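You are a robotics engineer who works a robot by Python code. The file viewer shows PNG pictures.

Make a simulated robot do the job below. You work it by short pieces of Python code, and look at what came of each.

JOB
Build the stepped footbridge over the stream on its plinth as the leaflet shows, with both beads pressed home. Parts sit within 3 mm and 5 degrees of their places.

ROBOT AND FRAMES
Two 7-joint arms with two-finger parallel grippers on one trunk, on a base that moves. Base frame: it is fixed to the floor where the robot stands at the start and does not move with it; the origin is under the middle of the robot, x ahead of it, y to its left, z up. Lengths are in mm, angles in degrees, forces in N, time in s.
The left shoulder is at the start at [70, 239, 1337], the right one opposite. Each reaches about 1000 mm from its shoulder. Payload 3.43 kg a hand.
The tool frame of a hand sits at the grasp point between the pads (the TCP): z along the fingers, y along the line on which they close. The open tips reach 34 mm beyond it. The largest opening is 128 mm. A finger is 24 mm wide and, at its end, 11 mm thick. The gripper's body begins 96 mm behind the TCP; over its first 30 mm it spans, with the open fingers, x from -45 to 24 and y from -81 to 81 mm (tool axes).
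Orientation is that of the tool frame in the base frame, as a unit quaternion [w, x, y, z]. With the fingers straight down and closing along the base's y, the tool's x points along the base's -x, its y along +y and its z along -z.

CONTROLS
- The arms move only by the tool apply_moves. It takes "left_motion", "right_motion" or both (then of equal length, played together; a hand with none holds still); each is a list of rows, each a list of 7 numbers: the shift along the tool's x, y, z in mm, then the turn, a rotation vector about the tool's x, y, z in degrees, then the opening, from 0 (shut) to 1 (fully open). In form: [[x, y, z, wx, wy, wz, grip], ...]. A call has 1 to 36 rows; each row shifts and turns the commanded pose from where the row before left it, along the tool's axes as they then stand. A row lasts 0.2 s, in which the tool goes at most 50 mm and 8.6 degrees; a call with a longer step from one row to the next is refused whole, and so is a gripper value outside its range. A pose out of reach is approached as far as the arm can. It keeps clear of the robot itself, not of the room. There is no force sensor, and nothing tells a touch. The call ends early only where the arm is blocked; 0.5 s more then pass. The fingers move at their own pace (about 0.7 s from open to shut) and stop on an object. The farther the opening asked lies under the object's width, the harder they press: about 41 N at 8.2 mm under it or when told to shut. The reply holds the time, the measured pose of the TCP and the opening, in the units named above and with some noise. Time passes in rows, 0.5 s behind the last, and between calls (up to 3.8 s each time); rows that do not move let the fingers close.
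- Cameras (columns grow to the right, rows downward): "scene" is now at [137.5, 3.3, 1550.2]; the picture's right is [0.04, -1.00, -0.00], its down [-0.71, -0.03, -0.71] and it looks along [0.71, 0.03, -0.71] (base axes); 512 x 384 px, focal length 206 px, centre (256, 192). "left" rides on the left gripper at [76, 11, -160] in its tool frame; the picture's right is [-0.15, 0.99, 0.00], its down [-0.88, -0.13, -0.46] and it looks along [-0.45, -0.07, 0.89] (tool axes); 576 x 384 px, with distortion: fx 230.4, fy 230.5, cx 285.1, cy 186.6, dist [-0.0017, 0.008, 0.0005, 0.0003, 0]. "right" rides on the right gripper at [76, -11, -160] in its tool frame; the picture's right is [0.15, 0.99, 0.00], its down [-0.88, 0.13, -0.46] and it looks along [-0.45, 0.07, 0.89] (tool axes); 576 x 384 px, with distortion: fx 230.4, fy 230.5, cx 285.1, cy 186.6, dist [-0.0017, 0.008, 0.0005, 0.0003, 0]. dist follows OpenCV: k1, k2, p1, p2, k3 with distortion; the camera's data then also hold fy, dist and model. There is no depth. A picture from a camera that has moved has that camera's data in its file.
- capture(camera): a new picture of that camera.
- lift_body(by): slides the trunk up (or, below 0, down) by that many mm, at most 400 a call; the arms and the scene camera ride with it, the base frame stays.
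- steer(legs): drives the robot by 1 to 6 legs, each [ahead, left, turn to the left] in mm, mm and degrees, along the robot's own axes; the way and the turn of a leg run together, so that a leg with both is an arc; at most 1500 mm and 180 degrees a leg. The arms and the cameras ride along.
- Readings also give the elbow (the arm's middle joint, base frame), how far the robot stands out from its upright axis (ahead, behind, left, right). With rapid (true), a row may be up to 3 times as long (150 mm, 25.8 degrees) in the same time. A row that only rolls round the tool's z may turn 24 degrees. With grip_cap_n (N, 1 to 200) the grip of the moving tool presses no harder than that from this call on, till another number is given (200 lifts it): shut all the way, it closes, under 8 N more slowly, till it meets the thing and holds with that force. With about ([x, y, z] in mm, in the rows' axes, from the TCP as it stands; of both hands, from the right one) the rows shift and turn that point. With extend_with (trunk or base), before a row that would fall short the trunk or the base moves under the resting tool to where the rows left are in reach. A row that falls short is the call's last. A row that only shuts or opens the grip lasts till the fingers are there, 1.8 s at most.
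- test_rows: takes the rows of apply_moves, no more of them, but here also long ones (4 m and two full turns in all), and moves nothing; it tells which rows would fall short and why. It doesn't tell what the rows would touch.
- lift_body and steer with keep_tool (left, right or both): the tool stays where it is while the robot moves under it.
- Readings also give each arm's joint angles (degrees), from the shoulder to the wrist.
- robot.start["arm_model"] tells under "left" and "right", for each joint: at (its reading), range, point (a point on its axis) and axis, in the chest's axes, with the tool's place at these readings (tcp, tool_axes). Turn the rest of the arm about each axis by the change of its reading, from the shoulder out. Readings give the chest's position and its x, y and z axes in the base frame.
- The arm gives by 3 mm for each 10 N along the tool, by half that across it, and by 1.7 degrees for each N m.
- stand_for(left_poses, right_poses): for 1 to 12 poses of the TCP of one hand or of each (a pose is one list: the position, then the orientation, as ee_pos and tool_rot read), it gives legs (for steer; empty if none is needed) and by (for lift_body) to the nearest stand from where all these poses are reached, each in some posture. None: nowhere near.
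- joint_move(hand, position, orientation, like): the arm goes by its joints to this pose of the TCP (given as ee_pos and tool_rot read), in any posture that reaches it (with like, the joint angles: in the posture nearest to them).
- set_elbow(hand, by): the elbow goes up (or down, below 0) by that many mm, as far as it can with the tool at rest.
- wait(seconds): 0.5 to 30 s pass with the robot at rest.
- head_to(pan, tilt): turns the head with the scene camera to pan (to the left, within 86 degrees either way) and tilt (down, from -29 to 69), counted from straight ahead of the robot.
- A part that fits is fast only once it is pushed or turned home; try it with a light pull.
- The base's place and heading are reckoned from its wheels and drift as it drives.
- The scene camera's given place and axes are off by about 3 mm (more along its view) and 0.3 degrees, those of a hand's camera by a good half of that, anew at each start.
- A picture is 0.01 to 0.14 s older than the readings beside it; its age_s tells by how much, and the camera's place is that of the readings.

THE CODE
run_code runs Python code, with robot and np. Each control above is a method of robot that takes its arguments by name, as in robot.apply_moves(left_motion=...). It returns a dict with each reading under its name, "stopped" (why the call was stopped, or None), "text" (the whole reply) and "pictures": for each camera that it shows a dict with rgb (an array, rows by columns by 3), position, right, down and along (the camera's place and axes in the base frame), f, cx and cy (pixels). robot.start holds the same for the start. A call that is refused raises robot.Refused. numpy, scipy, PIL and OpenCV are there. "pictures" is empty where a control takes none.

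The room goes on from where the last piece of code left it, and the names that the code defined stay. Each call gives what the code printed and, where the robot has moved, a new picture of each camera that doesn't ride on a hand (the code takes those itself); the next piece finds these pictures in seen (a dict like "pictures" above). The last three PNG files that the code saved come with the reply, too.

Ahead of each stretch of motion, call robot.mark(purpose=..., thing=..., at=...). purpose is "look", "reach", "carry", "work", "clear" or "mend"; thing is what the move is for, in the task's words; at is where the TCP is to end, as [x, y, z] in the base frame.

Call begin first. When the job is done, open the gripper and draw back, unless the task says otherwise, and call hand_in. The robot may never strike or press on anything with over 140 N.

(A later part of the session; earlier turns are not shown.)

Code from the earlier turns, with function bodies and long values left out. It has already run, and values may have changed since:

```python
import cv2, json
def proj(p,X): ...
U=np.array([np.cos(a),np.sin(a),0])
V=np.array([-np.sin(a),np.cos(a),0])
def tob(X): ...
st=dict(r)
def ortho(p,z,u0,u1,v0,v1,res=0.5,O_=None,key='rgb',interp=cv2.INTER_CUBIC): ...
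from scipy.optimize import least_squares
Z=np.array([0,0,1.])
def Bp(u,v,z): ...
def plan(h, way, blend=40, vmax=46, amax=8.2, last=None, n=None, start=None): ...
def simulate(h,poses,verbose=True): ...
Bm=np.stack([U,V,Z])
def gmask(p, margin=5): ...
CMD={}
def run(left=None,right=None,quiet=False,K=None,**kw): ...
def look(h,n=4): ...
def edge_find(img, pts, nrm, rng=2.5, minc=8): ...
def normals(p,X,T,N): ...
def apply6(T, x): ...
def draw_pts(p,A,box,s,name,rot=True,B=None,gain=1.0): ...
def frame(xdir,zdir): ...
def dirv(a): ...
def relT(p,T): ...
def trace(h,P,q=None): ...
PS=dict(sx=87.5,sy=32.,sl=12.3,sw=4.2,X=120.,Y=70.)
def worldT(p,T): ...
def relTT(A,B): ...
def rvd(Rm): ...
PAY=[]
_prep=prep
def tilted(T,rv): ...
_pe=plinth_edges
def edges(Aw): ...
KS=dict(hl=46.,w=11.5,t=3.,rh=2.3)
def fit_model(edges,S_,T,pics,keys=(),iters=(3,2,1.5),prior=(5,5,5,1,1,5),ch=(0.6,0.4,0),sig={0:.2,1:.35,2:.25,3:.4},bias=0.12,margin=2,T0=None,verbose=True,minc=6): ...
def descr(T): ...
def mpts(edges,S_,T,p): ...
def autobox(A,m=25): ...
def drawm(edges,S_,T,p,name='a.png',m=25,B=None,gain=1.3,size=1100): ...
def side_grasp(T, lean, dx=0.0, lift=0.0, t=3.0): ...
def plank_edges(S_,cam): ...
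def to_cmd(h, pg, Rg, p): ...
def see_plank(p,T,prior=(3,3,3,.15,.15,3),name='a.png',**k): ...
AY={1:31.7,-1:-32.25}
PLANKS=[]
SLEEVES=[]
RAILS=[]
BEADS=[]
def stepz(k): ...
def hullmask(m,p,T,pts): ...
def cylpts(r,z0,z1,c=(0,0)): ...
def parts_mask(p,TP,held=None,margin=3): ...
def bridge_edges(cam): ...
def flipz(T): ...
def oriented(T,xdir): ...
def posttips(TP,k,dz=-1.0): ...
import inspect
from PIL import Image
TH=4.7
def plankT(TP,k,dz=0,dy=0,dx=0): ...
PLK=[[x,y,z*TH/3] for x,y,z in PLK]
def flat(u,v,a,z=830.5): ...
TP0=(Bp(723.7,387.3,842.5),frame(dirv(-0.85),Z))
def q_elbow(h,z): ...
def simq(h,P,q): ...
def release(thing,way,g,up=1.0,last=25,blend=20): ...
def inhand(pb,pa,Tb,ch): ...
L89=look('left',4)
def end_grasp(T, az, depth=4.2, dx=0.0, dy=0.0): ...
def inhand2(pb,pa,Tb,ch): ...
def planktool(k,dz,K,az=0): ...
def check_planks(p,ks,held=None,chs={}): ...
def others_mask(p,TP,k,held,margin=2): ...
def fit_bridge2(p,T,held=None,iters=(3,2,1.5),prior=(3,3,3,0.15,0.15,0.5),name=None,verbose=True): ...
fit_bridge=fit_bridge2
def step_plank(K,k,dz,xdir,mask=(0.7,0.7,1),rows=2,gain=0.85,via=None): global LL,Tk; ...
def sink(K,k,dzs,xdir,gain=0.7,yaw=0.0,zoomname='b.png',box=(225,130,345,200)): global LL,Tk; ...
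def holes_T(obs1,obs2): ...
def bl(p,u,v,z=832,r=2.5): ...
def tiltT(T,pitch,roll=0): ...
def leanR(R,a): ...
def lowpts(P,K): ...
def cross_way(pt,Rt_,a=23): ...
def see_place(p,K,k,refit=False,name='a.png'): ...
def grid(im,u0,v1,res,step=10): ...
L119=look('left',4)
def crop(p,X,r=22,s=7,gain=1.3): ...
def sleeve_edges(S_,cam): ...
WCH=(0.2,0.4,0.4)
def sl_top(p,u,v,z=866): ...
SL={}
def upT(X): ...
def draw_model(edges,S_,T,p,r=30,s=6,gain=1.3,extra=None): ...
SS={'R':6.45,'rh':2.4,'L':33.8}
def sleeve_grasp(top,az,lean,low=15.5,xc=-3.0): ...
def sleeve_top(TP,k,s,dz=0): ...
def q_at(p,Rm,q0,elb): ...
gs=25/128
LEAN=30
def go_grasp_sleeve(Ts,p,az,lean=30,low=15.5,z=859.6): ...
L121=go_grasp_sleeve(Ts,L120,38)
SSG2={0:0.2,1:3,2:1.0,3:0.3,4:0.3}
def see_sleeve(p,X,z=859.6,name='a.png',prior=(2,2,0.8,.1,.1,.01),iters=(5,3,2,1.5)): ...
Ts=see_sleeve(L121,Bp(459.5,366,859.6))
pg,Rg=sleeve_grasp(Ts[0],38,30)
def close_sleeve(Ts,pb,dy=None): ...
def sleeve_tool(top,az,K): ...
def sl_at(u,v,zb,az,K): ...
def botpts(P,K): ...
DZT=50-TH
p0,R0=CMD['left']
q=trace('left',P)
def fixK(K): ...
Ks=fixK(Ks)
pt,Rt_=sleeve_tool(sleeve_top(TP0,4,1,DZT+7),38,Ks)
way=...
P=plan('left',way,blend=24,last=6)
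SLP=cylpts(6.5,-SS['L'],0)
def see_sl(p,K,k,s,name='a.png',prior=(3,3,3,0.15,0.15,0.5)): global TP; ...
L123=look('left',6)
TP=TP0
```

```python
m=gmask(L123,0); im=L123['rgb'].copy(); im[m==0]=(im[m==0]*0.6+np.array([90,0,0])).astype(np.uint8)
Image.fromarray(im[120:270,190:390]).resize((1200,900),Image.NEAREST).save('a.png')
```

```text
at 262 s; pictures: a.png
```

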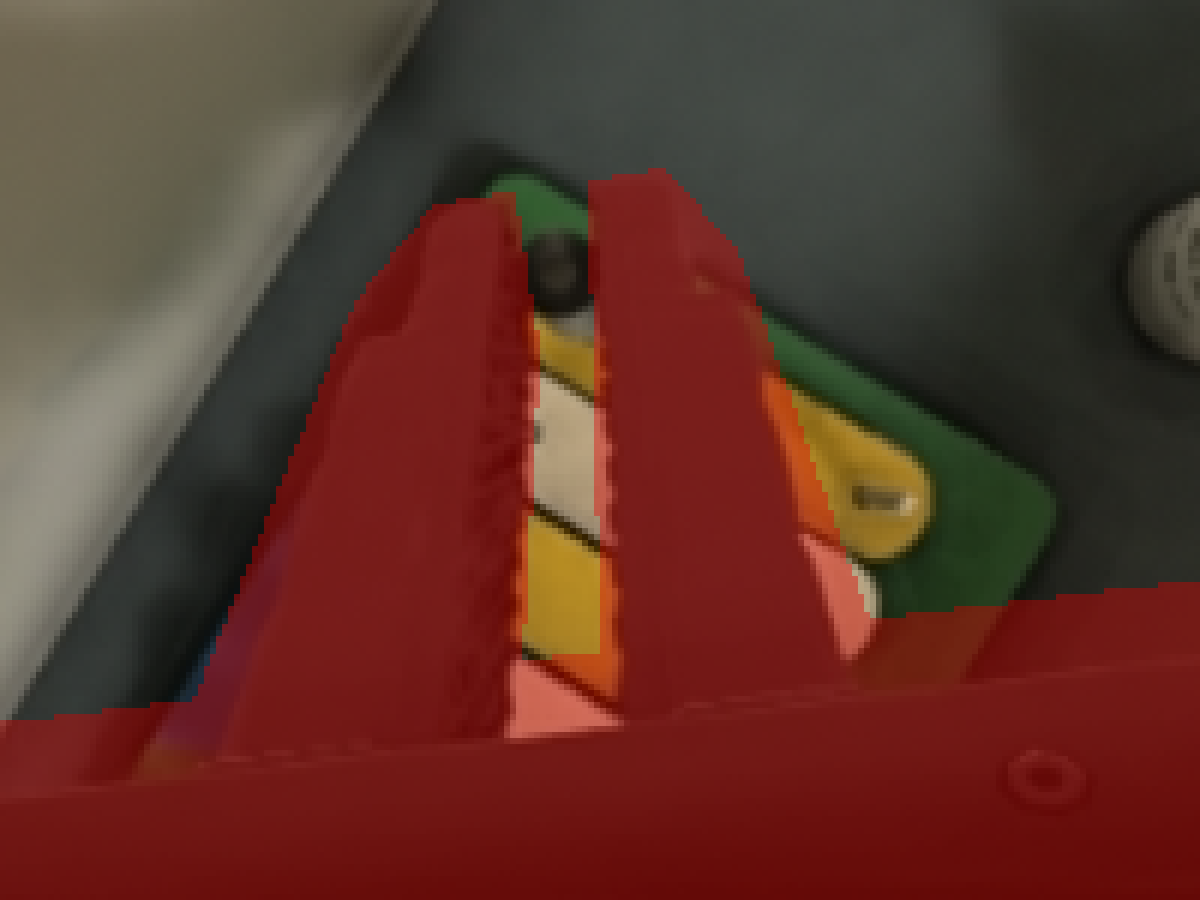

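```python
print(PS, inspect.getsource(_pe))
def polymask(polys,o=(190,120),s=6):
    m=np.full((384*6,576*6),255,np.uint8)
    for P_ in polys: cv2.fillPoly(m,[np.round((np.array(P_,float)/s+o)*6).astype(np.int32)],0)
    return (cv2.resize(m,(576,384),interpolation=cv2.INTER_AREA)>200).astype(np.uint8)*255
GM12=polymask([[(428,208),(505,198),(525,260),(535,380),(525,620),(507,745),(222,770),(290,540),(345,350),(408,328),(418,240)],
 [(592,183),(665,180),(680,215),(690,292),(750,300),(770,400),(855,695),(622,728),(605,420)],
 [(-1140,945),(0,803),(1200,655),(2400,510),(2400,1600),(-1140,1600)]])
im=L123['rgb'].copy(); m=GM12; im[m==0]=(im[m==0]*0.6+np.array([90,0,0])).astype(np.uint8)
Image.fromarray(im[120:270,190:390]).resize((1200,900),Image.NEAREST).save('a.png')
im=ortho(L89,tob(Bp(0,0,842.9))[2],590,860,310,465,0.25); Image.fromarray(grid((255*(im/255.)**(1/1.3)).astype(np.uint8),590,465,0.25,20)).save('b.png')
```

```text
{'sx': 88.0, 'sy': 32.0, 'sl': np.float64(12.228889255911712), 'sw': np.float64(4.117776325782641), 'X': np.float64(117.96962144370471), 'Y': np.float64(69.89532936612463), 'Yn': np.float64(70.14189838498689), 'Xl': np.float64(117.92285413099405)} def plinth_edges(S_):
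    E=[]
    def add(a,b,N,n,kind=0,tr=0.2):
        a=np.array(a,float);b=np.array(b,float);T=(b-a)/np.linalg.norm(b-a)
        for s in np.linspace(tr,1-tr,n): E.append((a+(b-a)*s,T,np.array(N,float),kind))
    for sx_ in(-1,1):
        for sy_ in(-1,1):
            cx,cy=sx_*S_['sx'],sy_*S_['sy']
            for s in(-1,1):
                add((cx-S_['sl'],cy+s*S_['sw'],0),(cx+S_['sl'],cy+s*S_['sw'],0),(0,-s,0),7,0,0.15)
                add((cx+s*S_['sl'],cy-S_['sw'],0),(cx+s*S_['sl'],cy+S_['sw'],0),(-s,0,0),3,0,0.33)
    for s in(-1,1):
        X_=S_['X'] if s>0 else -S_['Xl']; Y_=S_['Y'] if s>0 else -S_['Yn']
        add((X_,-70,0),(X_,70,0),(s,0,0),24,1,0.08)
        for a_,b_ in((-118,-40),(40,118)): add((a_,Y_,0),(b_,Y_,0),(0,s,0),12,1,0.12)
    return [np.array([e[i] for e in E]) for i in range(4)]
at 262 s; pictures: a.png, b.png
```

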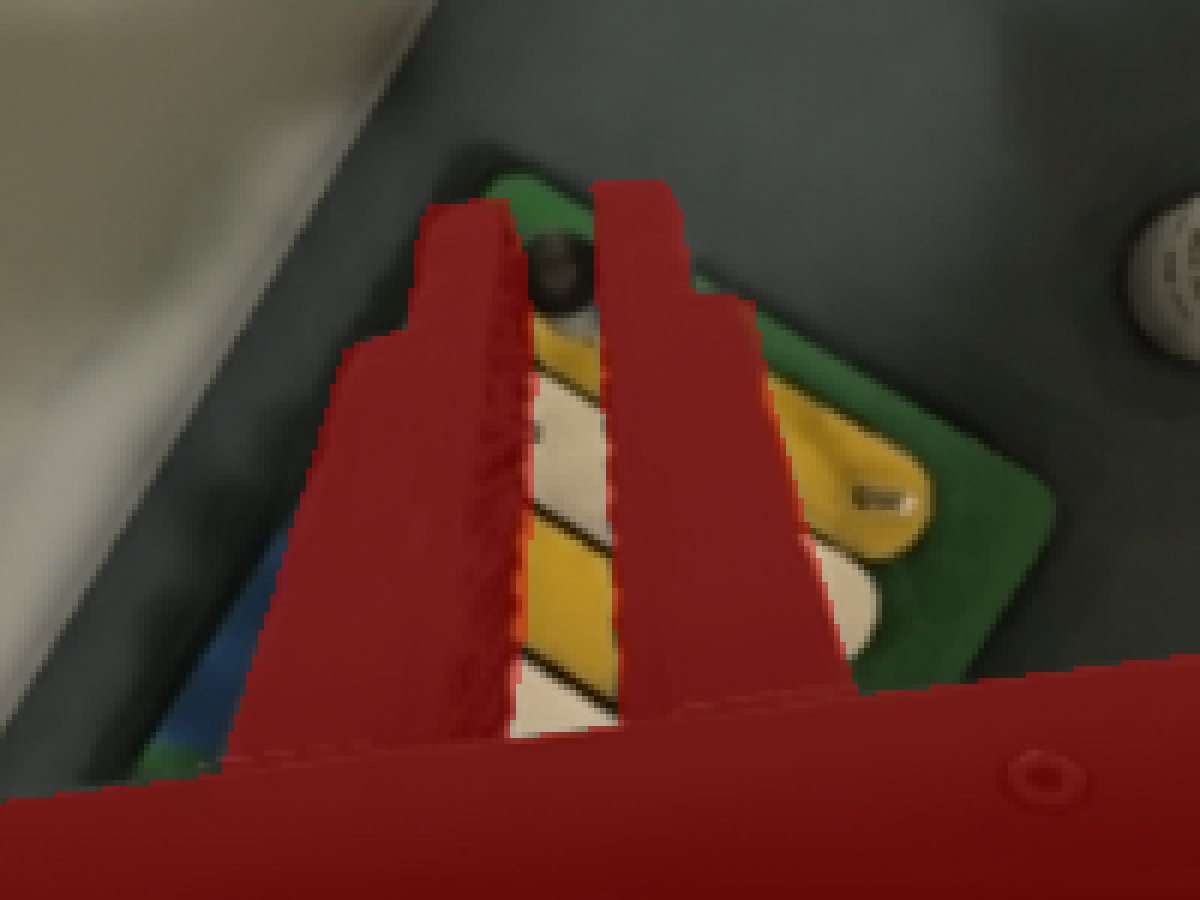

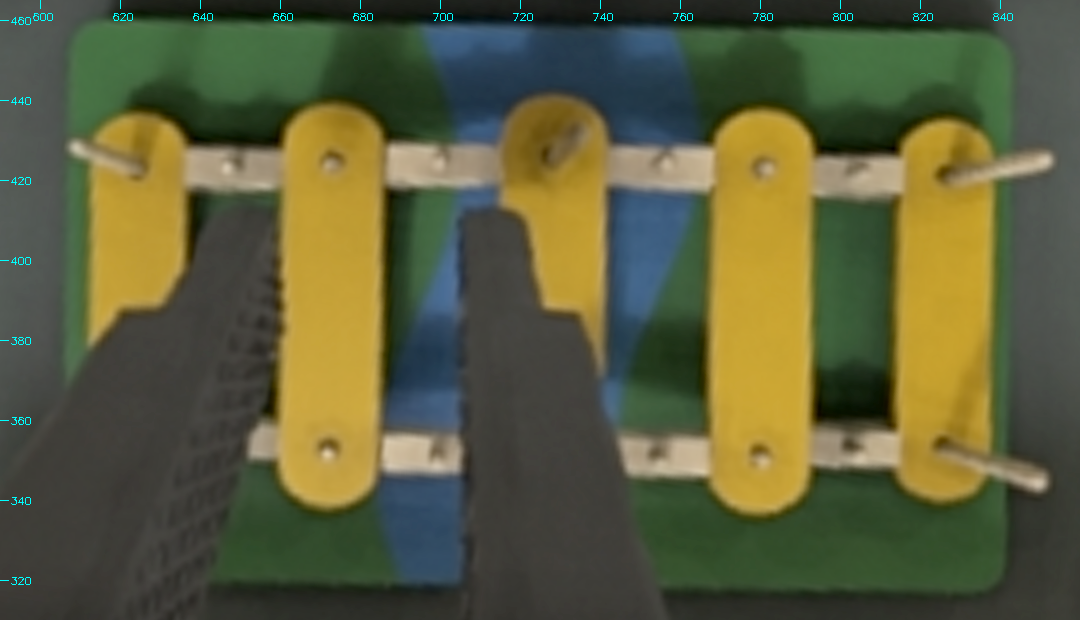

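```python
def plinth_outline():
    E=[]; X0,X1,Y0,Y1,r=-PS['Xl'],PS['X'],-PS['Yn'],PS['Y'],8.0
    for x in np.arange(-108,108.1,4):
        E.append(((x,Y1,0),(1,0,0),(0,1,0),0)); E.append(((x,Y0,0),(1,0,0),(0,-1,0),0))
    for y in np.arange(-60,60.1,4):
        E.append(((X1,y,0),(0,1,0),(1,0,0),0)); E.append(((X0,y,0),(0,1,0),(-1,0,0),0))
    for cx,cy,a0 in((X1-r,Y1-r,0),(X0+r,Y1-r,90),(X0+r,Y0+r,180),(X1-r,Y0+r,270)):
        for a in np.radians(a0+np.array([0,22,45,68,90])):
            N=np.array([np.cos(a),np.sin(a),0]); E.append((np.array([cx,cy,0])+r*N,(-N[1],N[0],0),N,1))
    return [np.array([e[i] for e in E],float) for i in range(4)]
PO=plinth_outline(); SLT=TH+SS['L']
def occl(p,TP,kmax=None,held=None,skip=None):
    m=np.full((384,576),255,np.uint8)
    for k2 in PLANKS:
        if kmax is None or abs(k2)<kmax: hullmask(m,p,plankT(TP,k2),PLK)
    for k2,s in SLEEVES:
        if (k2,s)!=skip: hullmask(m,p,TP,cylpts(6.5,stepz(k2)+TH,stepz(k2)+SLT,(24*k2,AY[s])))
    for k2 in(-4,0,4):
        for s in(-1,1):
            if (k2,s)!=skip: hullmask(m,p,TP,cylpts(2,stepz(k2)+5,stepz(k2)+50,(24*k2,AY[s])))
    for s in RAILS:
        for sg in(-1,1): hullmask(m,p,TP,[[sg*x,AY[s]+y,z] for x,z in((0,88),(9,88),(0,82),(89,56),(105,56),(105,50),(89,50)) for y in(-6.5,6.5)])
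    for s in BEADS: hullmask(m,p,TP,cylpts(8,86,108,(0,AY[s])))
    if held is not None:
        for hp in held[1]: hullmask(m,p,held[0],hp)
    return m
def ero(m,r): return cv2.erode(m,cv2.getStructuringElement(cv2.MORPH_ELLIPSE,(2*r+1,2*r+1)))
GMS={}
def fit_bridge3(p,T,held=None,iters=(3,2,1.5),prior=(3,3,0.8,0.15,0.15,0.3),name=None,verbose=True,T0=None):
    T0=TP0 if T0 is None else T0
    img={'g':_prep(p,(-0.35,1.2,-0.5)),'b':_prep(p,(-0.7,0,1.0)),'r':_prep(p,(1,0,0)),'y':_prep(p,(0.5,0.5,-0.9)),'w':_prep(p,(0.2,0.1,0.7))}
    gm=GM12 if abs(p['w']-11.9)<0.8 else gmask(p,0)
    for w_,m_ in GMS.items():
        if abs(p['w']-w_)<0.5: gm=m_
    def pix(a): return (np.clip(a[:,1].astype(int),0,383),np.clip(a[:,0].astype(int),0,575))
    def ins(a): return (a[:,0]>4)&(a[:,0]<571)&(a[:,1]>4)&(a[:,1]<379)
    for rng in iters:
        o,Ra=T; cam=Ra.T@(p['position']-o); D=[]
        def take(X,Tg,N,sel,ch,m,sg,bs,j,minc):
            a,n=normals(p,X@Ra.T+o,Tg@Ra.T,N@Ra.T); of,b,ok=edge_find(img[ch],a,n,rng,minc=minc); ok&=sel&ins(a)&(m[pix(a)]>0)
            D.append(((a+of[:,None]*n)[ok],n[ok],X[ok],(np.ones(len(X))*sg)[ok],np.full(ok.sum(),bs),np.full(ok.sum(),j)))
        X,Tg,N,kd=PO; d=cam-X; sil=(d*N).sum(1)/np.linalg.norm(d,axis=1)<0.02; m=ero(gm&occl(p,T,None,held),2)
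        blue=((X[:,1]>0)&(X[:,0]>-25)&(X[:,0]<30))|((X[:,1]<0)&(X[:,0]>-30)&(X[:,0]<25)); green=np.abs(X[:,0])>40
        take(X,Tg,N,sil&green,'g',m,np.where(kd==0,0.3,0.4),0,0,3); take(X,Tg,N,sil&blue,'b',m,0.4,0,0,3)
        for j,k in enumerate(PLANKS):
            op,Rp=plankT((np.zeros(3),np.eye(3)),k); Xp,Tp,Np,kp=plank_edges(KS,Rp.T@(cam-op)); m=ero(gm&occl(p,T,abs(k),held),2)
            if k%2==0: take(Xp@Rp.T+op,Tp@Rp.T,Np@Rp.T,kp<2,'y',m,np.where(kp==0,0.25,1.0),0.12,j+1,5)
            else: take(Xp@Rp.T+op,Tp@Rp.T,Np@Rp.T,(kp==0)&(np.abs(Xp[:,0])>40),'r',m,0.3,0.12,j+1,8)
        X,Tg,N,kd=bridge_edges(cam)
        for k in(-4,0,4):
            for s in(-1,1):
                if (k,s) in SLEEVES: continue
                sel=(kd==3)&(np.abs(X[:,0]-24*k)<4)&(np.abs(X[:,1]-AY[s])<4); m=gm.copy()
                if held is not None:
                    for hp in held[1]: hullmask(m,p,held[0],hp)
                if sel.any(): take(X,Tg,N,sel,'w',ero(m,2),0.45,0.12,0,8)
        tg,nn,Xk,sg,bs,idx=[np.concatenate([d[i] for d in D]) for i in range(6)]; nY=len(PLANKS)
        def f(x):
            o,Ra=apply6(T,x[:6]); d=relTT(T0,(o,Ra)); lev=Bm@np.degrees(np.cross(Z,Ra[:,2]))
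            Dd=np.vstack([np.zeros(3),np.column_stack([x[7:].reshape(nY,2),np.full(nY,x[6]-0.3)])])
            return np.concatenate([(((proj(p,(Xk+Dd[idx])@Ra.T+o)-tg)*nn).sum(1)+bs)/sg,np.concatenate([d[0],lev[:2],rvd(d[1])[2:]])/np.array(prior),x[6:7]/0.3,x[7:]/0.15])
        nd=len(tg)
        def rho(z):
            r=np.empty((3,len(z))); t=1+z; r[0]=2*(t**.5-1); r[1]=t**-.5; r[2]=-0.5*t**-1.5
            r[0,nd:]=z[nd:]; r[1,nd:]=1; r[2,nd:]=0; return r
        s=least_squares(f,np.zeros(7+2*nY),loss=rho,max_nfev=20); T=apply6(T,s.x[:6])
    sd=np.sqrt(np.diag(np.linalg.inv(s.jac.T@s.jac)))
    if verbose:
        with np.printoptions(precision=2): print('bridge n',np.bincount(idx),'med',round(np.median(np.abs(s.fun[:nd])),2),descr(T),'sd',sd[[0,1,2,5]])
    p['bpts']=proj(p,Xk@T[1].T+T[0])
    if name: draw_pts(p,p['bpts'],autobox(p['bpts'],12),4,name,gain=1.3)
    return T
fit_bridge=fit_bridge3
TP0=(Bp(724.1,388.0,842.6),frame(dirv(-0.8),Z))
_=fit_bridge2(L119,TP0); _=fit_bridge3(L119,TP0)
def see_sl(p,K,k,s,name='a.png',**kw):
    global TP
    Tk=worldT(p,K); TP=fit_bridge(p,TP,held=(Tk,[SLP]),**kw)
    rel=relTT(TP,Tk); bot=rel[0]-SS['L']*rel[1][:,2]; tip=np.array([24*k,AY[s],stepz(k)+50])
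    with np.printoptions(precision=2): print('bottom off the tip',bot-tip,'tilt',np.degrees(rel[1][:2,2]))
    im=draw_model(sleeve_edges,SS,Tk,p,r=85,s=6,extra=np.array([TP[0]+TP[1]@tip]))
    a=proj(p,(Tk[0]-0.4*SS['L']*Tk[1][:,2])[None])[0]; x0,y0=int(a[0])-85,int(a[1])-85
    for u,v in p['bpts']: cv2.circle(im,(int(round((u-x0+.5)*6-.5)),int(round((v-y0+.5)*6-.5))),2,(0,0,255),-1)
    Image.fromarray(im).save(name)
    return Tk,bot-tip
TP=TP0; Tk,d=see_sl(L123,Ks,4,1)
```

```text
bridge n [40  0  0  0] [28  0  2 38 46] med 0.34 [723.76 388.06 843.35] dir -0.81 pitch 0.15 roll -0.24 sd [0.1  0.1  0.31 0.06] dz -0.24
bridge n [114  30   0   2  38  50  14   0  10  14] med 0.41 [723.5  387.99 843.14] dir -0.82 pitch 0.33 roll 0.02 sd [0.06 0.05 0.19 0.04]
bridge n [49  0 14  7  0  0  0  4] med 0.31 [724.32 388.21 842.62] dir -0.61 pitch 0.14 roll -0.07 sd [0.09 0.13 0.42 0.1 ]
bottom off the tip [-0.11  0.23  6.43] tilt [ 0.06 -0.22]
at 262 s; pictures: a.png
```

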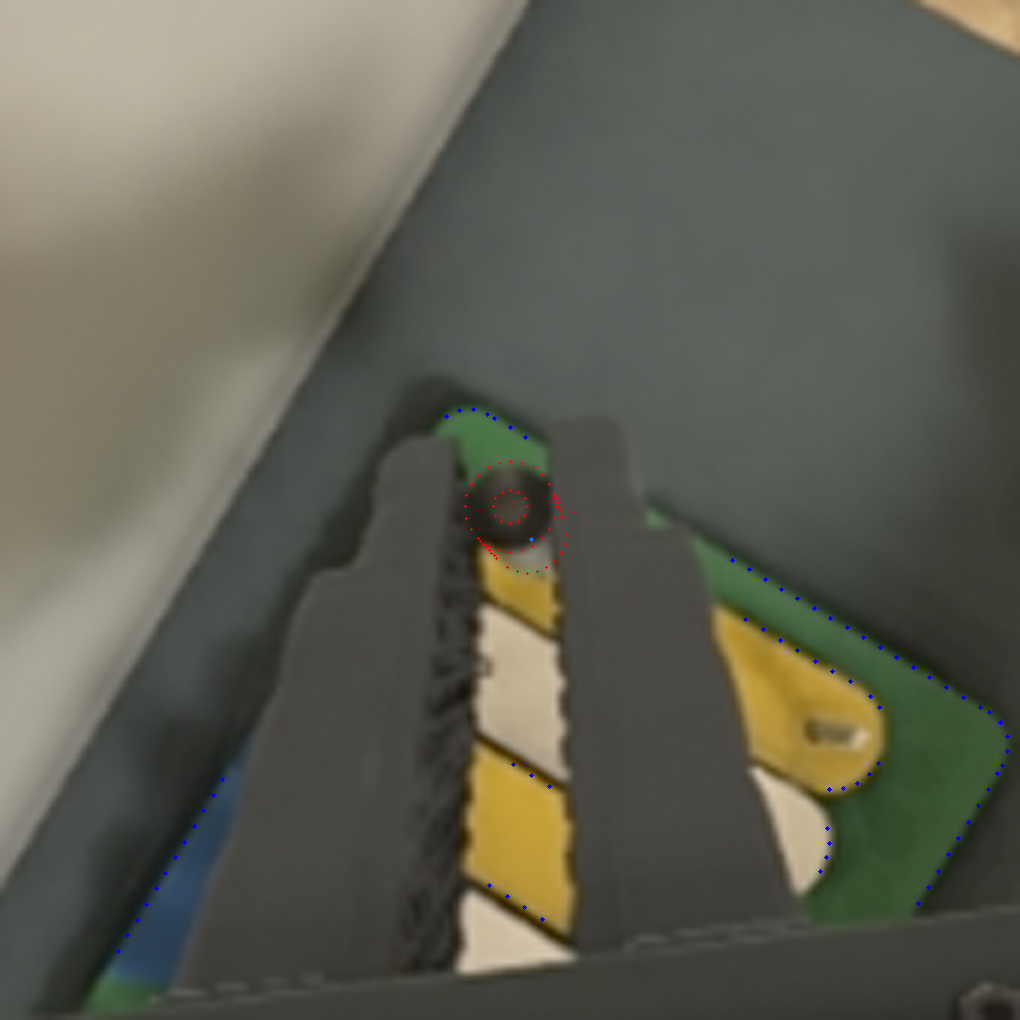

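```python
def sl_move(K,k,s,zs,gain=0.7,name='a.png',sub=None):
    # zs: heights of the sleeve's bottom over the post's tip, one a row
    global Tk,d,LL
    p0,R0=CMD['left']; lat=-gain*(TP[1][:,:2]@d[:2]); lat-=(lat@Z)*Z
    P=[(p0+lat+(z-d[2])*Z,R0,0.0) for z in zs]
    run(left=P,quiet=True,K=0)
    LL=look('left',6); Tk,d=see_sl(LL,K,k,s,name=name)
    return LL
L124=sl_move(Ks,4,1,[3,1,-0.5,-2,-4])
def cmp(pa,pb,box=(262,145,302,185),s=12,name='b.png',gain=1.8):
    ims=[(255*(np.clip(cv2.resize(p['rgbf'][box[1]:box[3],box[0]:box[2]].astype(np.float32),None,fx=s,fy=s,interpolation=cv2.INTER_CUBIC),0,255)/255)**(1/gain)).astype(np.uint8) for p in(pa,pb)]
    Image.fromarray(np.hstack(ims)).save(name)
cmp(L123,L124)
```

```text
left err [-0.22 -0.08  0.31] [ 0.07 -0.03  0.01] w 11.9 t 263.7
bridge n [55  0 16  7  0  0  0  5] med 0.26 [724.59 388.25 842.99] dir -0.66 pitch 0.18 roll -0.07 sd [0.09 0.13 0.37 0.09]
bottom off the tip [-0.58 -0.53 -4.01] tilt [ 0.1  -0.23]
at 264 s; pictures: scene, a.png, b.png
```

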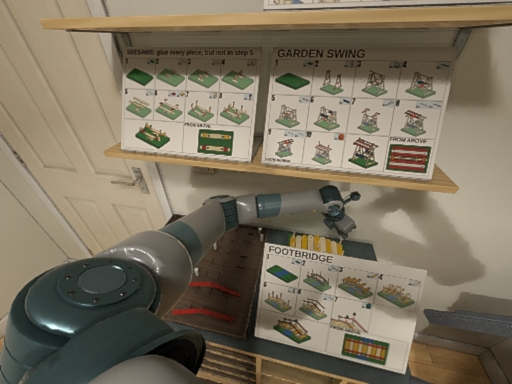

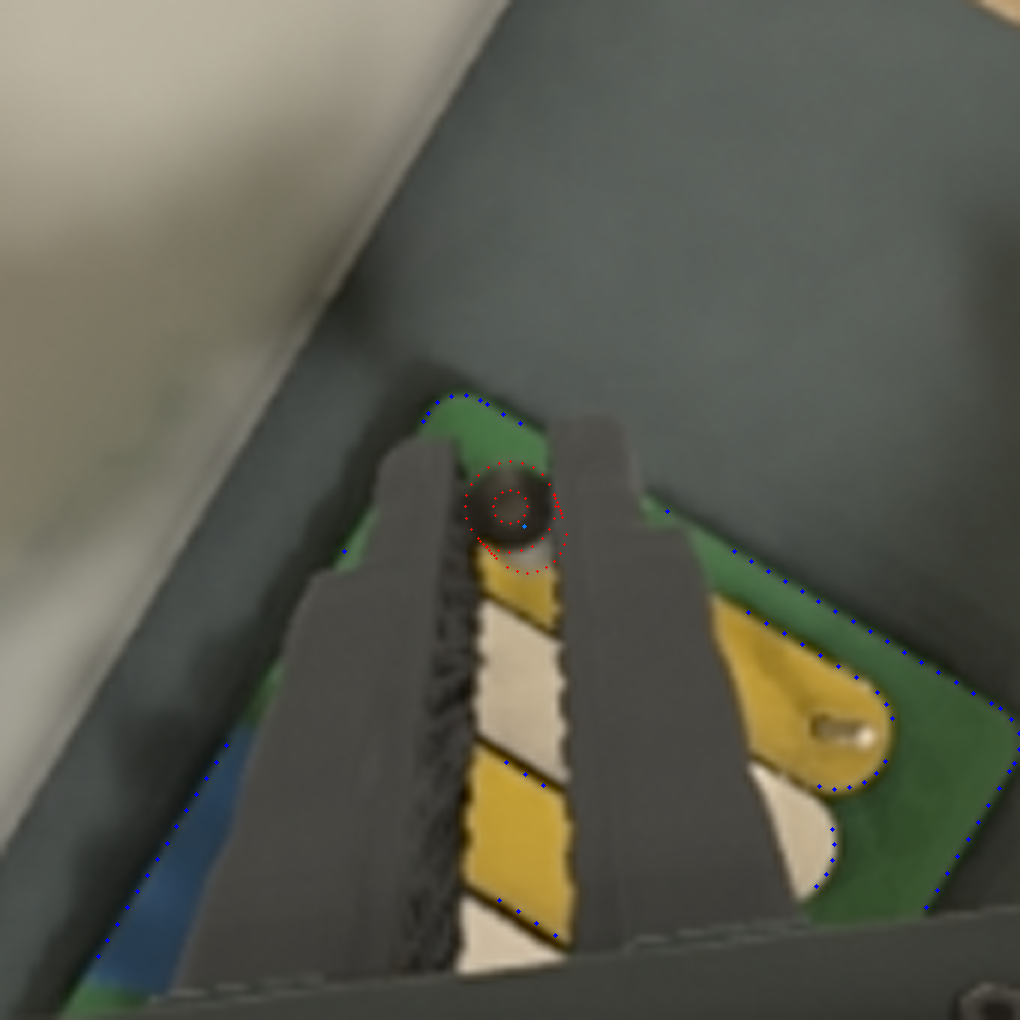

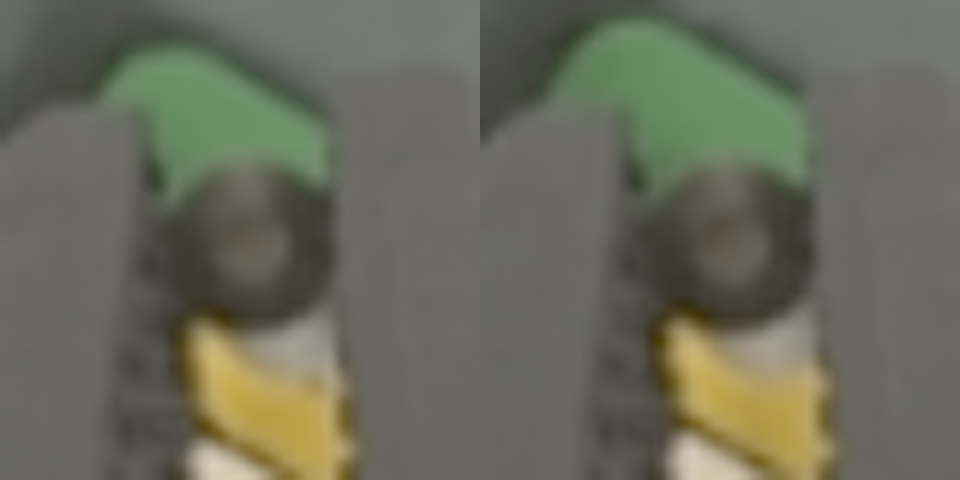

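```python
L125=sl_move(Ks,4,1,[-7,-13,-21,-30,-38,-42.5,-44.6,-44.6],gain=0.8)
cmp(L124,L125)
```

```text
left err [-0.49 -1.43  1.12] [ 0.07 -0.02  0.06] w 11.9 t 265.4
bridge n [73  0 17  4  0  4  0  4  4] med 0.31 [724.03 387.46 843.06] dir -0.69 pitch 0.17 roll -0.05 sd [0.07 0.1  0.28 0.06]
bottom off the tip [  0.01  -0.57 -43.84] tilt [ 0.09 -0.21]
at 265 s; pictures: scene, a.png, b.png
```

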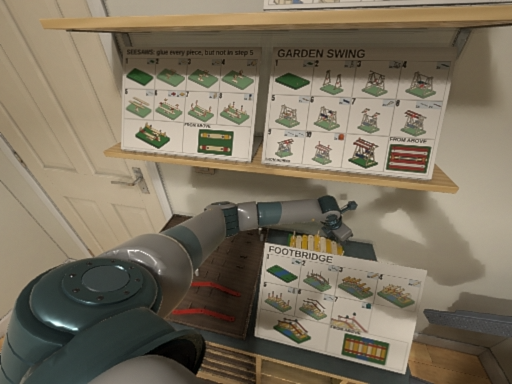

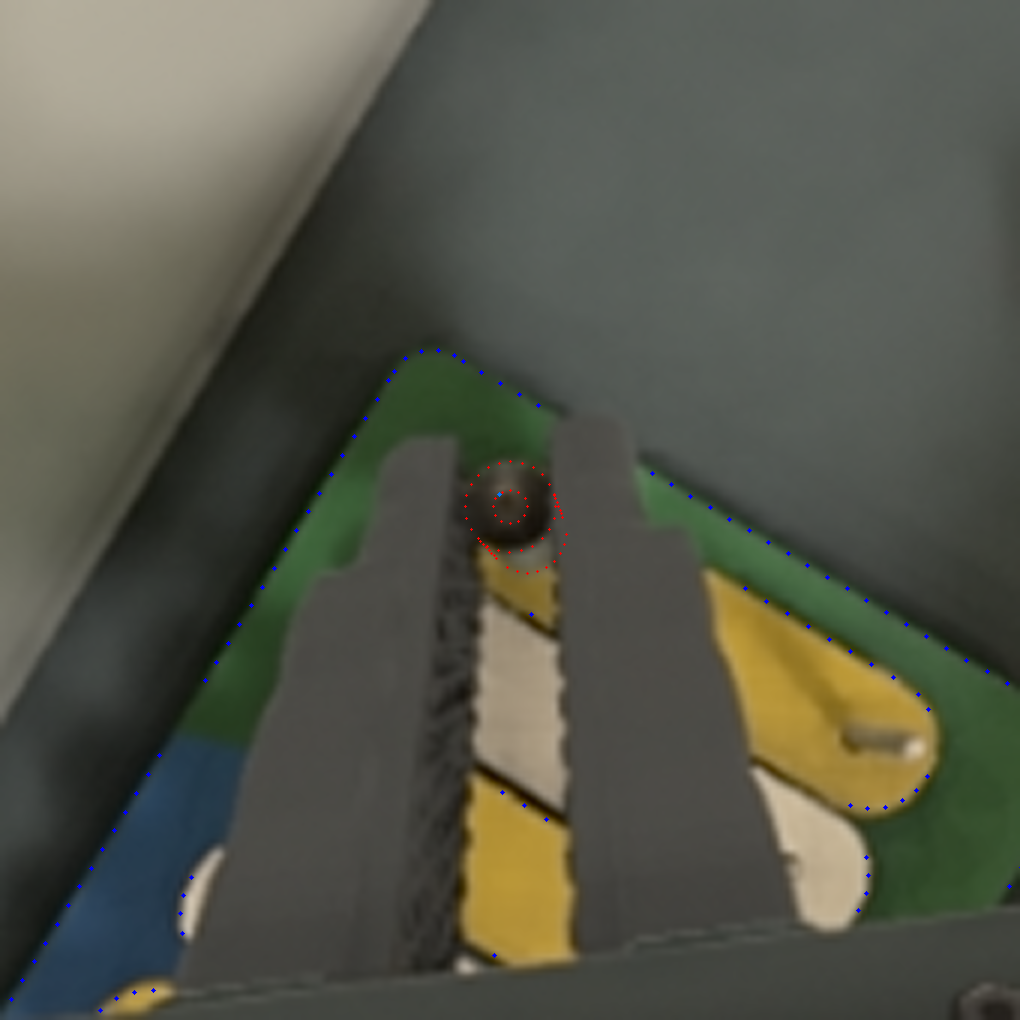

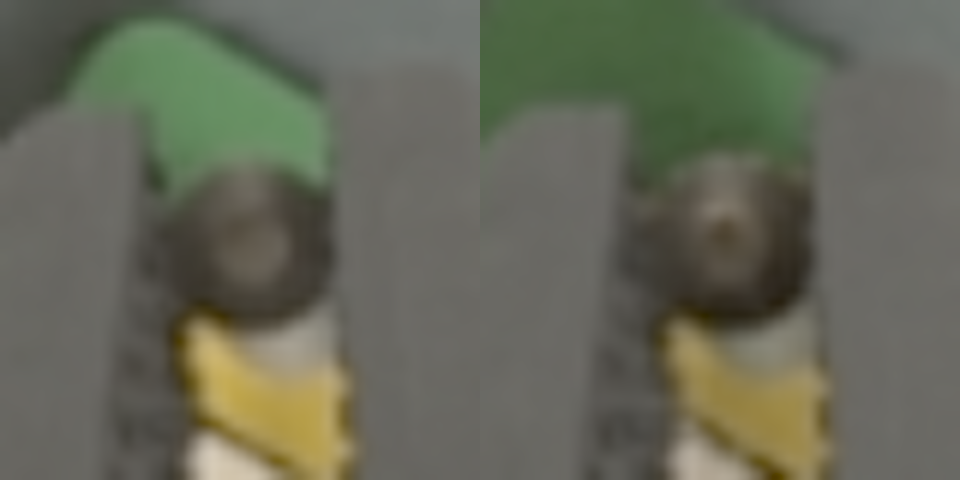

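```python
def after_sleeve(thing,k,s,way):
    global TP
    p0,R0=CMD['left']
    P=release(thing,[(p0+36*Z,R0,gs)]+way,gs,up=-0.6,blend=14)
    run(left=P,quiet=True); SLEEVES.append((k,s)); PAY[:]=[]
    p=look('left',5); TP=fit_bridge(p,TP)
    Image.fromarray(np.hstack([draw_model(sleeve_edges,SS,upT(sleeve_top(TP,k,s)),p,r=45,s=6),crop(p,sleeve_top(TP,k,s)-0.4*SS['L']*Z,45,6)[0]])).save('c.png')
    return p
R0=CMD['left'][1]
L126=after_sleeve('first white sleeve',4,1,[(Bp(775,390,975),R0,gs)])
pg,Rg=sleeve_grasp(SL['S5'],25,LEAN); ph=pg+34*Z
P=plan('left',[(Bp(745,383,979),R0,gs),(Bp(660,381,978),R0,gs),(ph+24*Z+45*U,Rg,gs),(ph,Rg,gs)],blend=20,last=8)
q,w=simulate('left',P); simq('left',[(pg,Rg,gs)],q)
assert min(v[0] for v in w.values())>=9
robot.mark(purpose='reach',thing='second white sleeve',at=list(map(float,pg)))
run(left=P+[P[-1]])
L127=look('left',5)
Ts=see_sleeve(L127,SL['S5'])
```

```text
left 4 rows; end q [  56.   38.  -61.   95. -129.   71.   28.] elbow [ 357.  219. 1151.] {'shelf': (28, 'wrist', 3), 'leaf': (52, 'fore', 0), 'wall': (52, 'body', 0), 'glue': (58, 'body', 0), 'bench': (110, 'body', 0), 'pay-leaf': (185, 'load', 3)}
left err [ 1.38 -1.14  0.25] [-0.01 -0.05 -0.06] w 24.9 t 267.3
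bridge n [71  0 21 11  0  5  0  3] med 0.29 [724.68 387.62 843.1 ] dir -0.82 pitch 0.18 roll -0.07 sd [0.09 0.12 0.35 0.06]
left 10 rows; end q [ 38.  72. -58.  97. -99.  45. -16.] elbow [ 129.  134. 1220.] {'shelf': (24, 'wrist', 1), 'leaf': (65, 'body', 2), 'wall': (41, 'body', 7), 'glue': (94, 'finger', 0), 'bench': (109, 'body', 9)}
[ 36.  70. -59.  94. -99.  42. -18.] [ 137.  134. 1204.] {'shelf': (65, 'fore', 0), 'leaf': (126, 'body', 0), 'wall': (41, 'body', 0), 'glue': (374, 'finger', 0), 'bench': (74, 'body', 0)}
left err [-1.39 -1.32 -0.18] [-0.12  0.18  0.06] w 24.9 t 270.7
left tcp [475.5 403.3 910.6] tips [490.8 410.5 881.2] w 24.9 q [ 38.  72. -58.  97. -99.  45. -15.] elbow [ 129.  135. 1222.] {'shelf': (46, 'fore'), 'leaf': (130, 'body'), 'wall': (43, 'body'), 'glue': (376, 'finger'), 'bench': (108, 'body')}
fit n [53] med 0.32 sd [0.12 0.12 0.81 0.1  0.14 0.01]
[490.6  410.5  859.24] in tool [-10.33  -0.36  53.23]
at 271 s; pictures: scene, c.png, a.png
```

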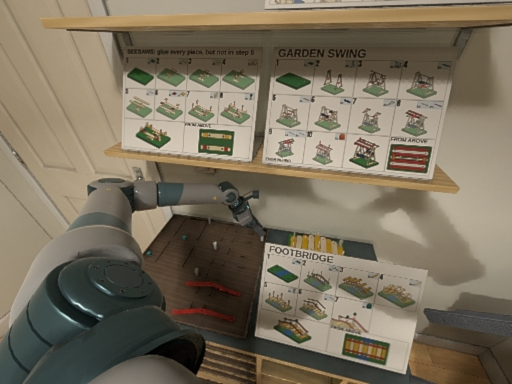

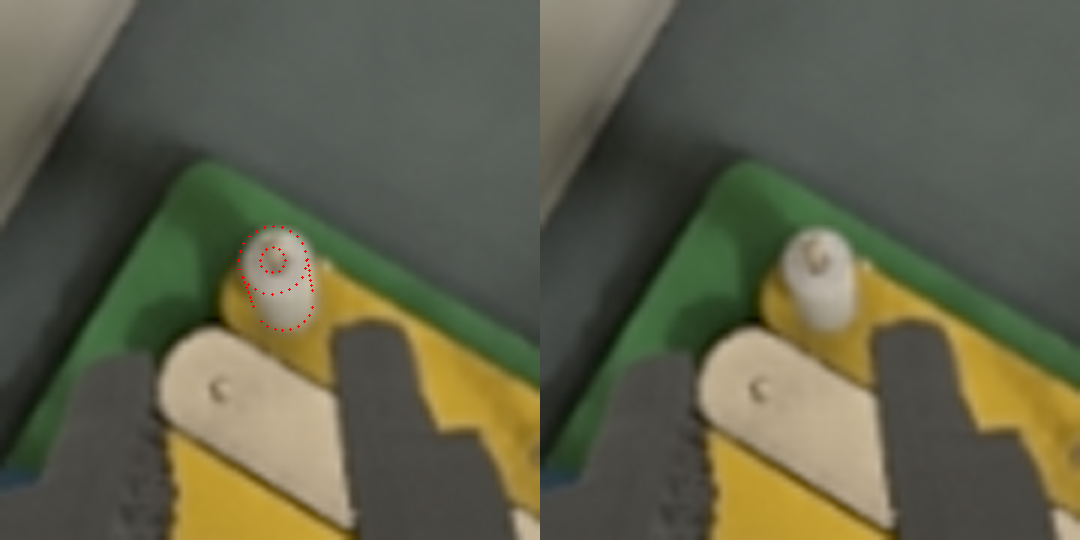

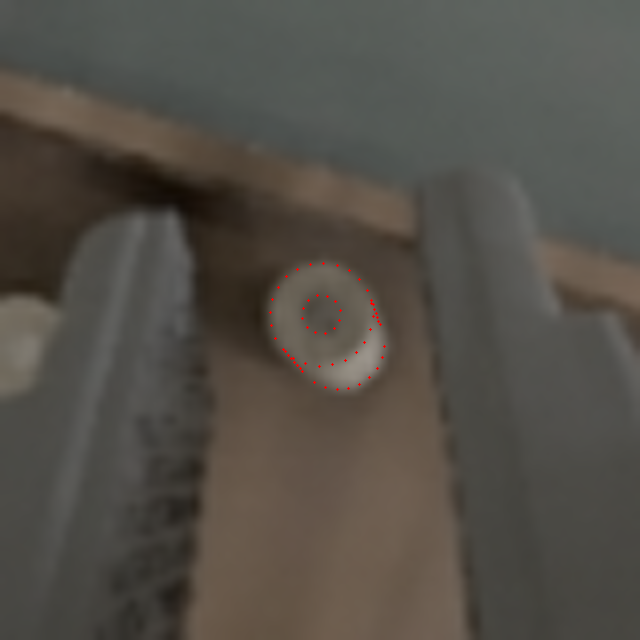

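```python
L128=go_grasp_sleeve(Ts,L127,25)
Ts=see_sleeve(L128,Ts[0])
pg,Rg=sleeve_grasp(Ts[0],25,30); print(tob(pg)-tob(L128['tcp']))
```

```text
left err [-0.06  0.07  0.13] [-0.18  0.25  0.07] w 24.9 t 271.8
fit n [44] med 0.44 sd [0.1  0.12 0.7  0.11 0.11 0.01]
[490.13 410.8  859.67] in tool [ 3.09 -0.16 21.67]
[-0.9 -0.3 -0.1]
at 272 s; pictures: scene, a.png
```

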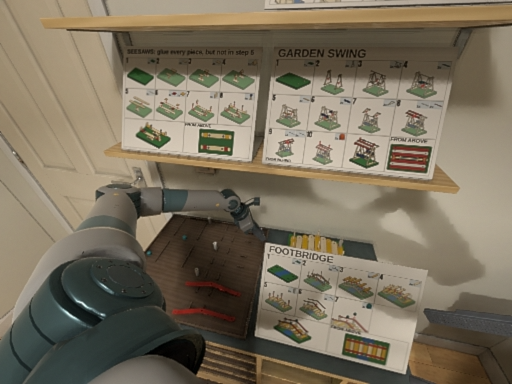

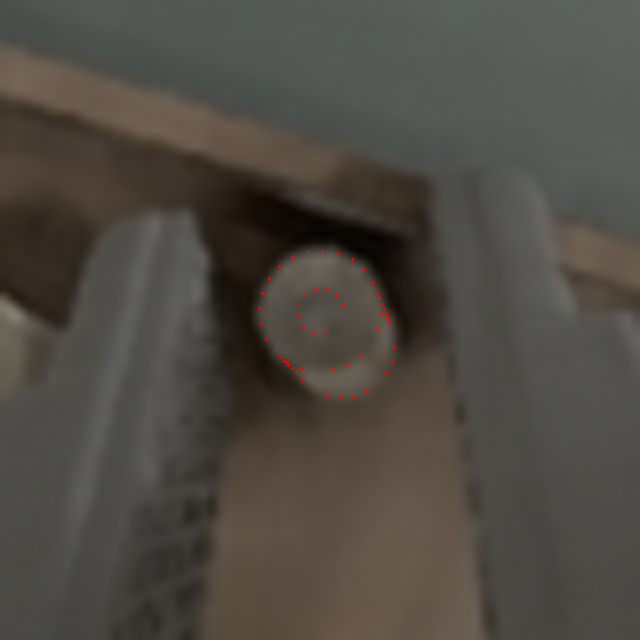

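```python
def grab_sleeve(Ts,pb):
    K,pa=close_sleeve(Ts,pb); Kb=relT(pb,Ts)
    assert 11<st['left_width']<13
    return fixK((0.65*Kb[0]+0.35*K[0],Kb[1])),pa
Ks,L129=grab_sleeve(Ts,L128)
pt,Rt_=sleeve_tool(sleeve_top(TP0,4,-1,DZT+7),15,Ks); p0,R0=CMD['left']
way=[(p0+45*Z,R0,None),sl_at(580,390,918,18,Ks),sl_at(660,388,926,15,Ks),sl_at(770,386,926,15,Ks),(pt+6*Z-6*U+5*V,Rt_,None),(pt,Rt_,None)]
P=plan('left',way,blend=24,last=6); q,w=simulate('left',P); simq('left',[(pt-(DZT+7)*Z,Rt_,0)],q); botpts(P,Ks)
assert min(v[0] for v in w.values())>=9
robot.mark(purpose='carry',thing='second white sleeve',at=list(map(float,pt-(DZT+7)*Z)))
run(left=P+[P[-1]])
L130=look('left',6); TP=TP0
Tk,d=see_sl(L130,Ks,4,-1)
```

```text
left err [0.04 0.29 0.33] [0.1  0.16 0.06] w 12.0 t 273.1
fit n [14] med 0.44 sd [0.11 0.16 0.1  0.1  0.1  0.01]
K [ 3.1  0.1 21.6] before [ 3.1 -0.2 21.7] w 12.0
left 12 rows; end q [  57.   37.  -64.   92. -118.   66.    4.] elbow [ 367.  221. 1152.] {'shelf': (22, 'fore', 3), 'leaf': (56, 'body', 11), 'wall': (40, 'body', 0), 'glue': (46, 'finger', 11), 'bench': (94, 'body', 0), 'pay-leaf': (139, 'load', 11)}
[  53.   36.  -65.   88. -120.   61.    1.] [ 370.  209. 1129.] {'shelf': (80, 'elbow', 0), 'leaf': (48, 'body', 0), 'wall': (83, 'body', 0), 'glue': (46, 'finger', 0), 'bench': (108, 'body', 0), 'pay-leaf': (130, 'load', 0)}
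(491, 411, 846) (506, 407, 878) (545, 398, 900) (586, 390, 917) (631, 389, 923) (677, 388, 926) (722, 387, 926) (767, 383, 925) (794, 372, 921) (808, 363, 918) (816, 357, 915) (820, 354, 912) left err [ 0.29 -1.24 -1.8 ] [ 0.02 -0.02 -0.14] w 12.0 t 276.8
left tcp [806.9 350.2 961.6] tips [823.1 354.5 932.1] w 12.0 q [  56.   37.  -63.   93. -118.   66.    4.] elbow [ 366.  219. 1149.] {'shelf': (45, 'wrist'), 'leaf': (55, 'body'), 'wall': (84, 'body'), 'glue': (45, 'finger'), 'bench': (158, 'body'), 'pay-leaf': (138, 'load')}
bridge n [55  0  7 24  0  8  0  7  7] med 0.32 [724.04 387.3  842.25] dir -0.89 pitch 0.05 roll -0.07 sd [0.08 0.17 0.4  0.08]
bottom off the tip [ 0.5  -0.48  5.43] tilt [ 0.04 -0.1 ]
at 277 s; pictures: scene, c.png, a.png
```

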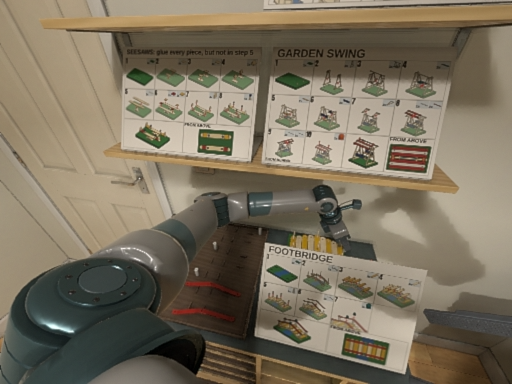

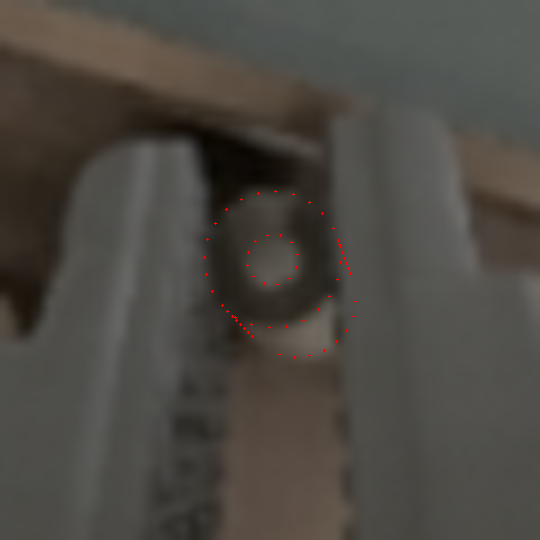

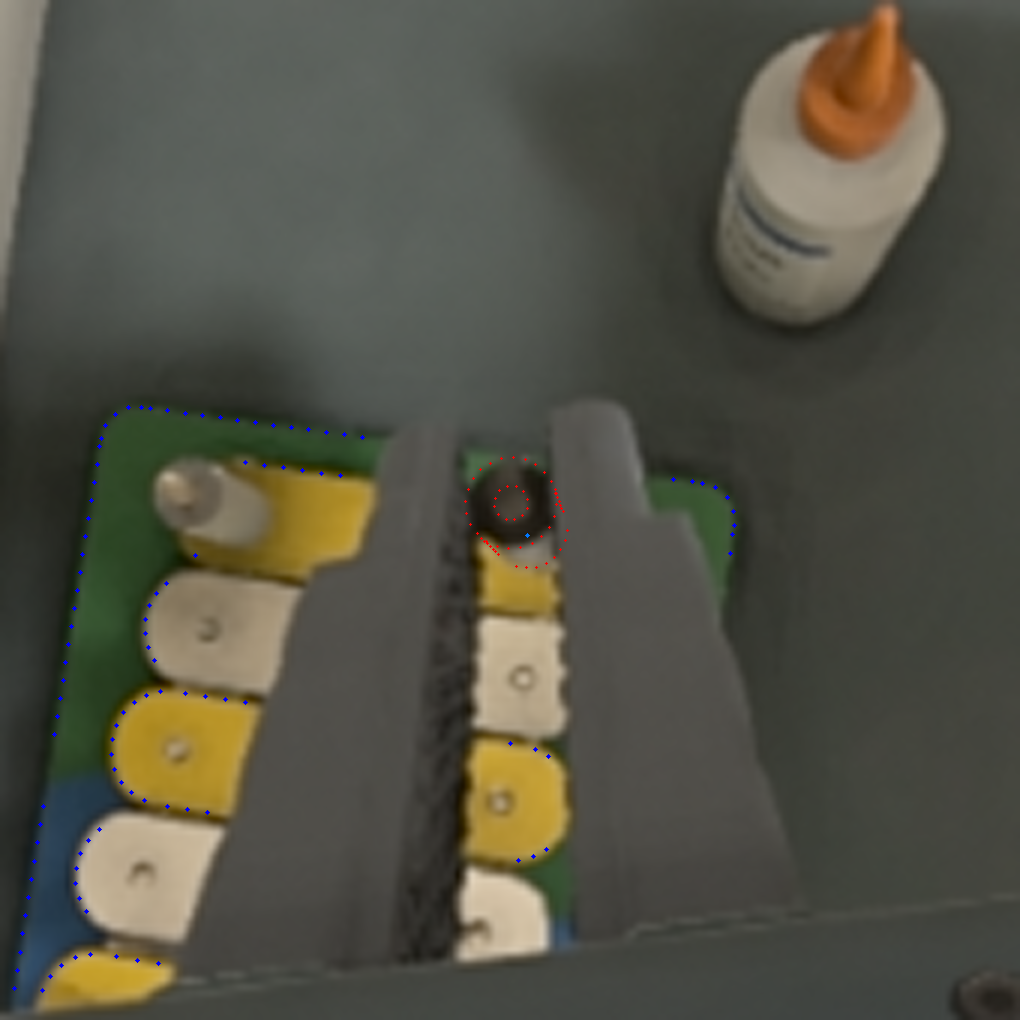

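```python
L131=sl_move(Ks,4,-1,[3,1.2,-0.3,-2,-4],gain=0.75)
cmp(L130,L131)
```

```text
left err [ 0.05 -1.    2.38] [ 0.04 -0.03 -0.08] w 12.0 t 278.2
bridge n [60  0  9 21  0  9  0  7  7] med 0.3 [724.82 386.94 843.47] dir -0.94 pitch 0.11 roll -0.03 sd [0.08 0.16 0.38 0.08]
bottom off the tip [-0.62 -0.12 -2.19] tilt [ 0.07 -0.09]
at 278 s; pictures: scene, a.png, b.png
```

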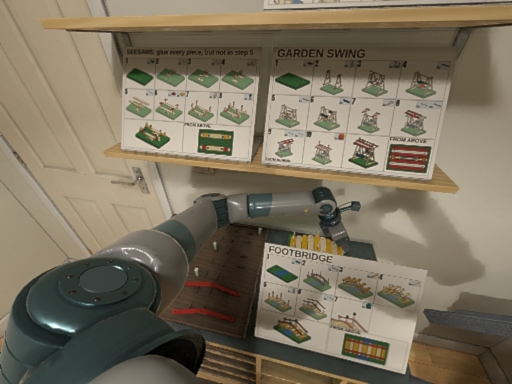

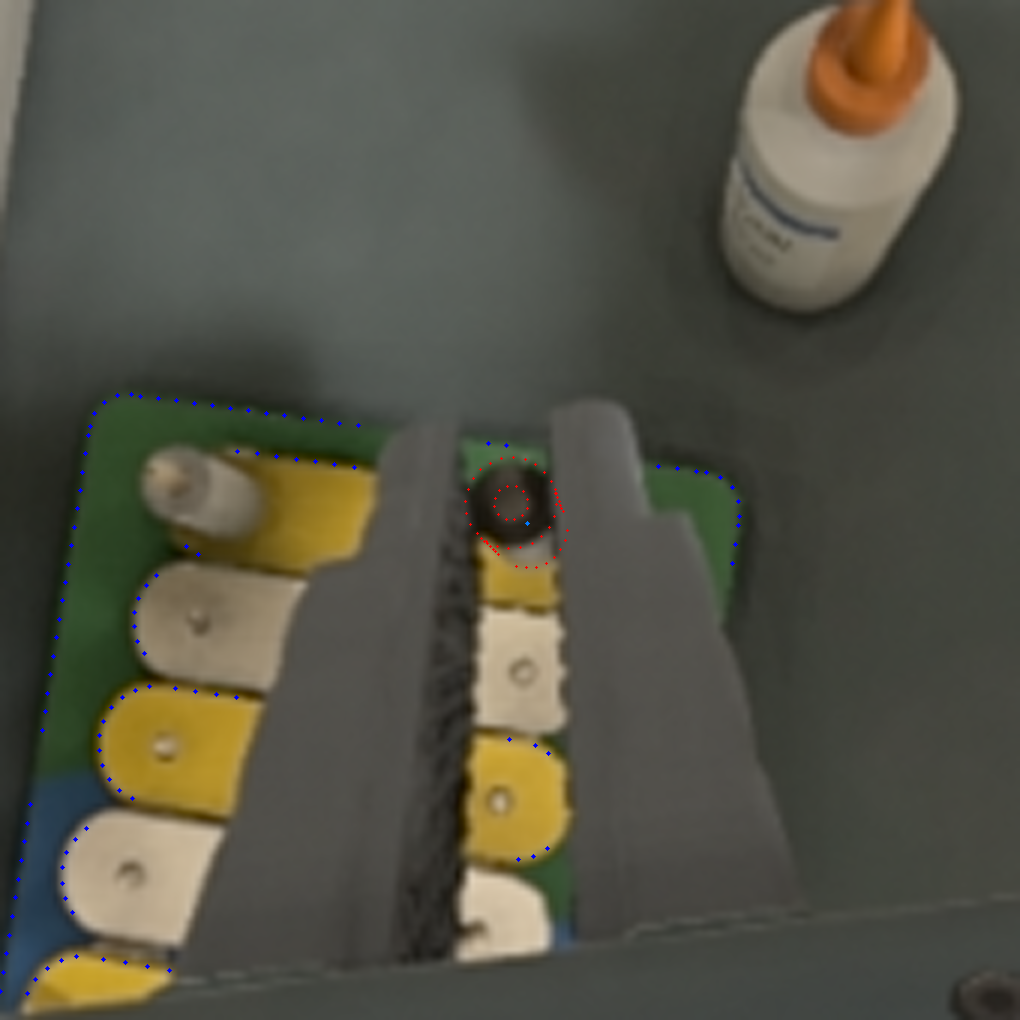

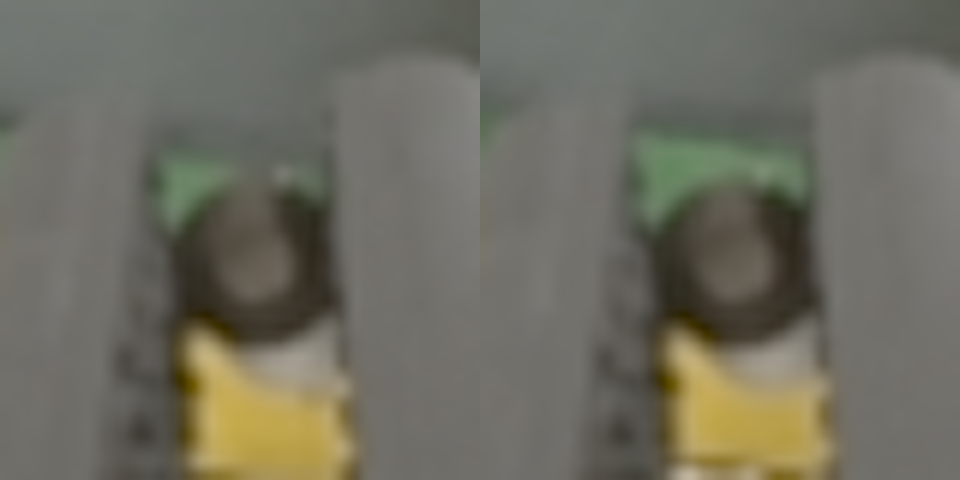

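```python
L132=sl_move(Ks,4,-1,[-2.5,-4,-5.5],gain=0.8)
cmp(L131,L132)
```

```text
left err [-0.42  0.48  1.51] [ 0.04  0.   -0.08] w 12.0 t 279.2
bridge n [59  0  9 23  0  8  0  7  7] med 0.36 [724.44 387.69 842.44] dir -0.87 pitch 0.04 roll -0.14 sd [0.08 0.16 0.37 0.08]
bottom off the tip [-0.37  0.48 -5.29] tilt [ 0.03 -0.19]
at 279 s; pictures: scene, a.png, b.png
```

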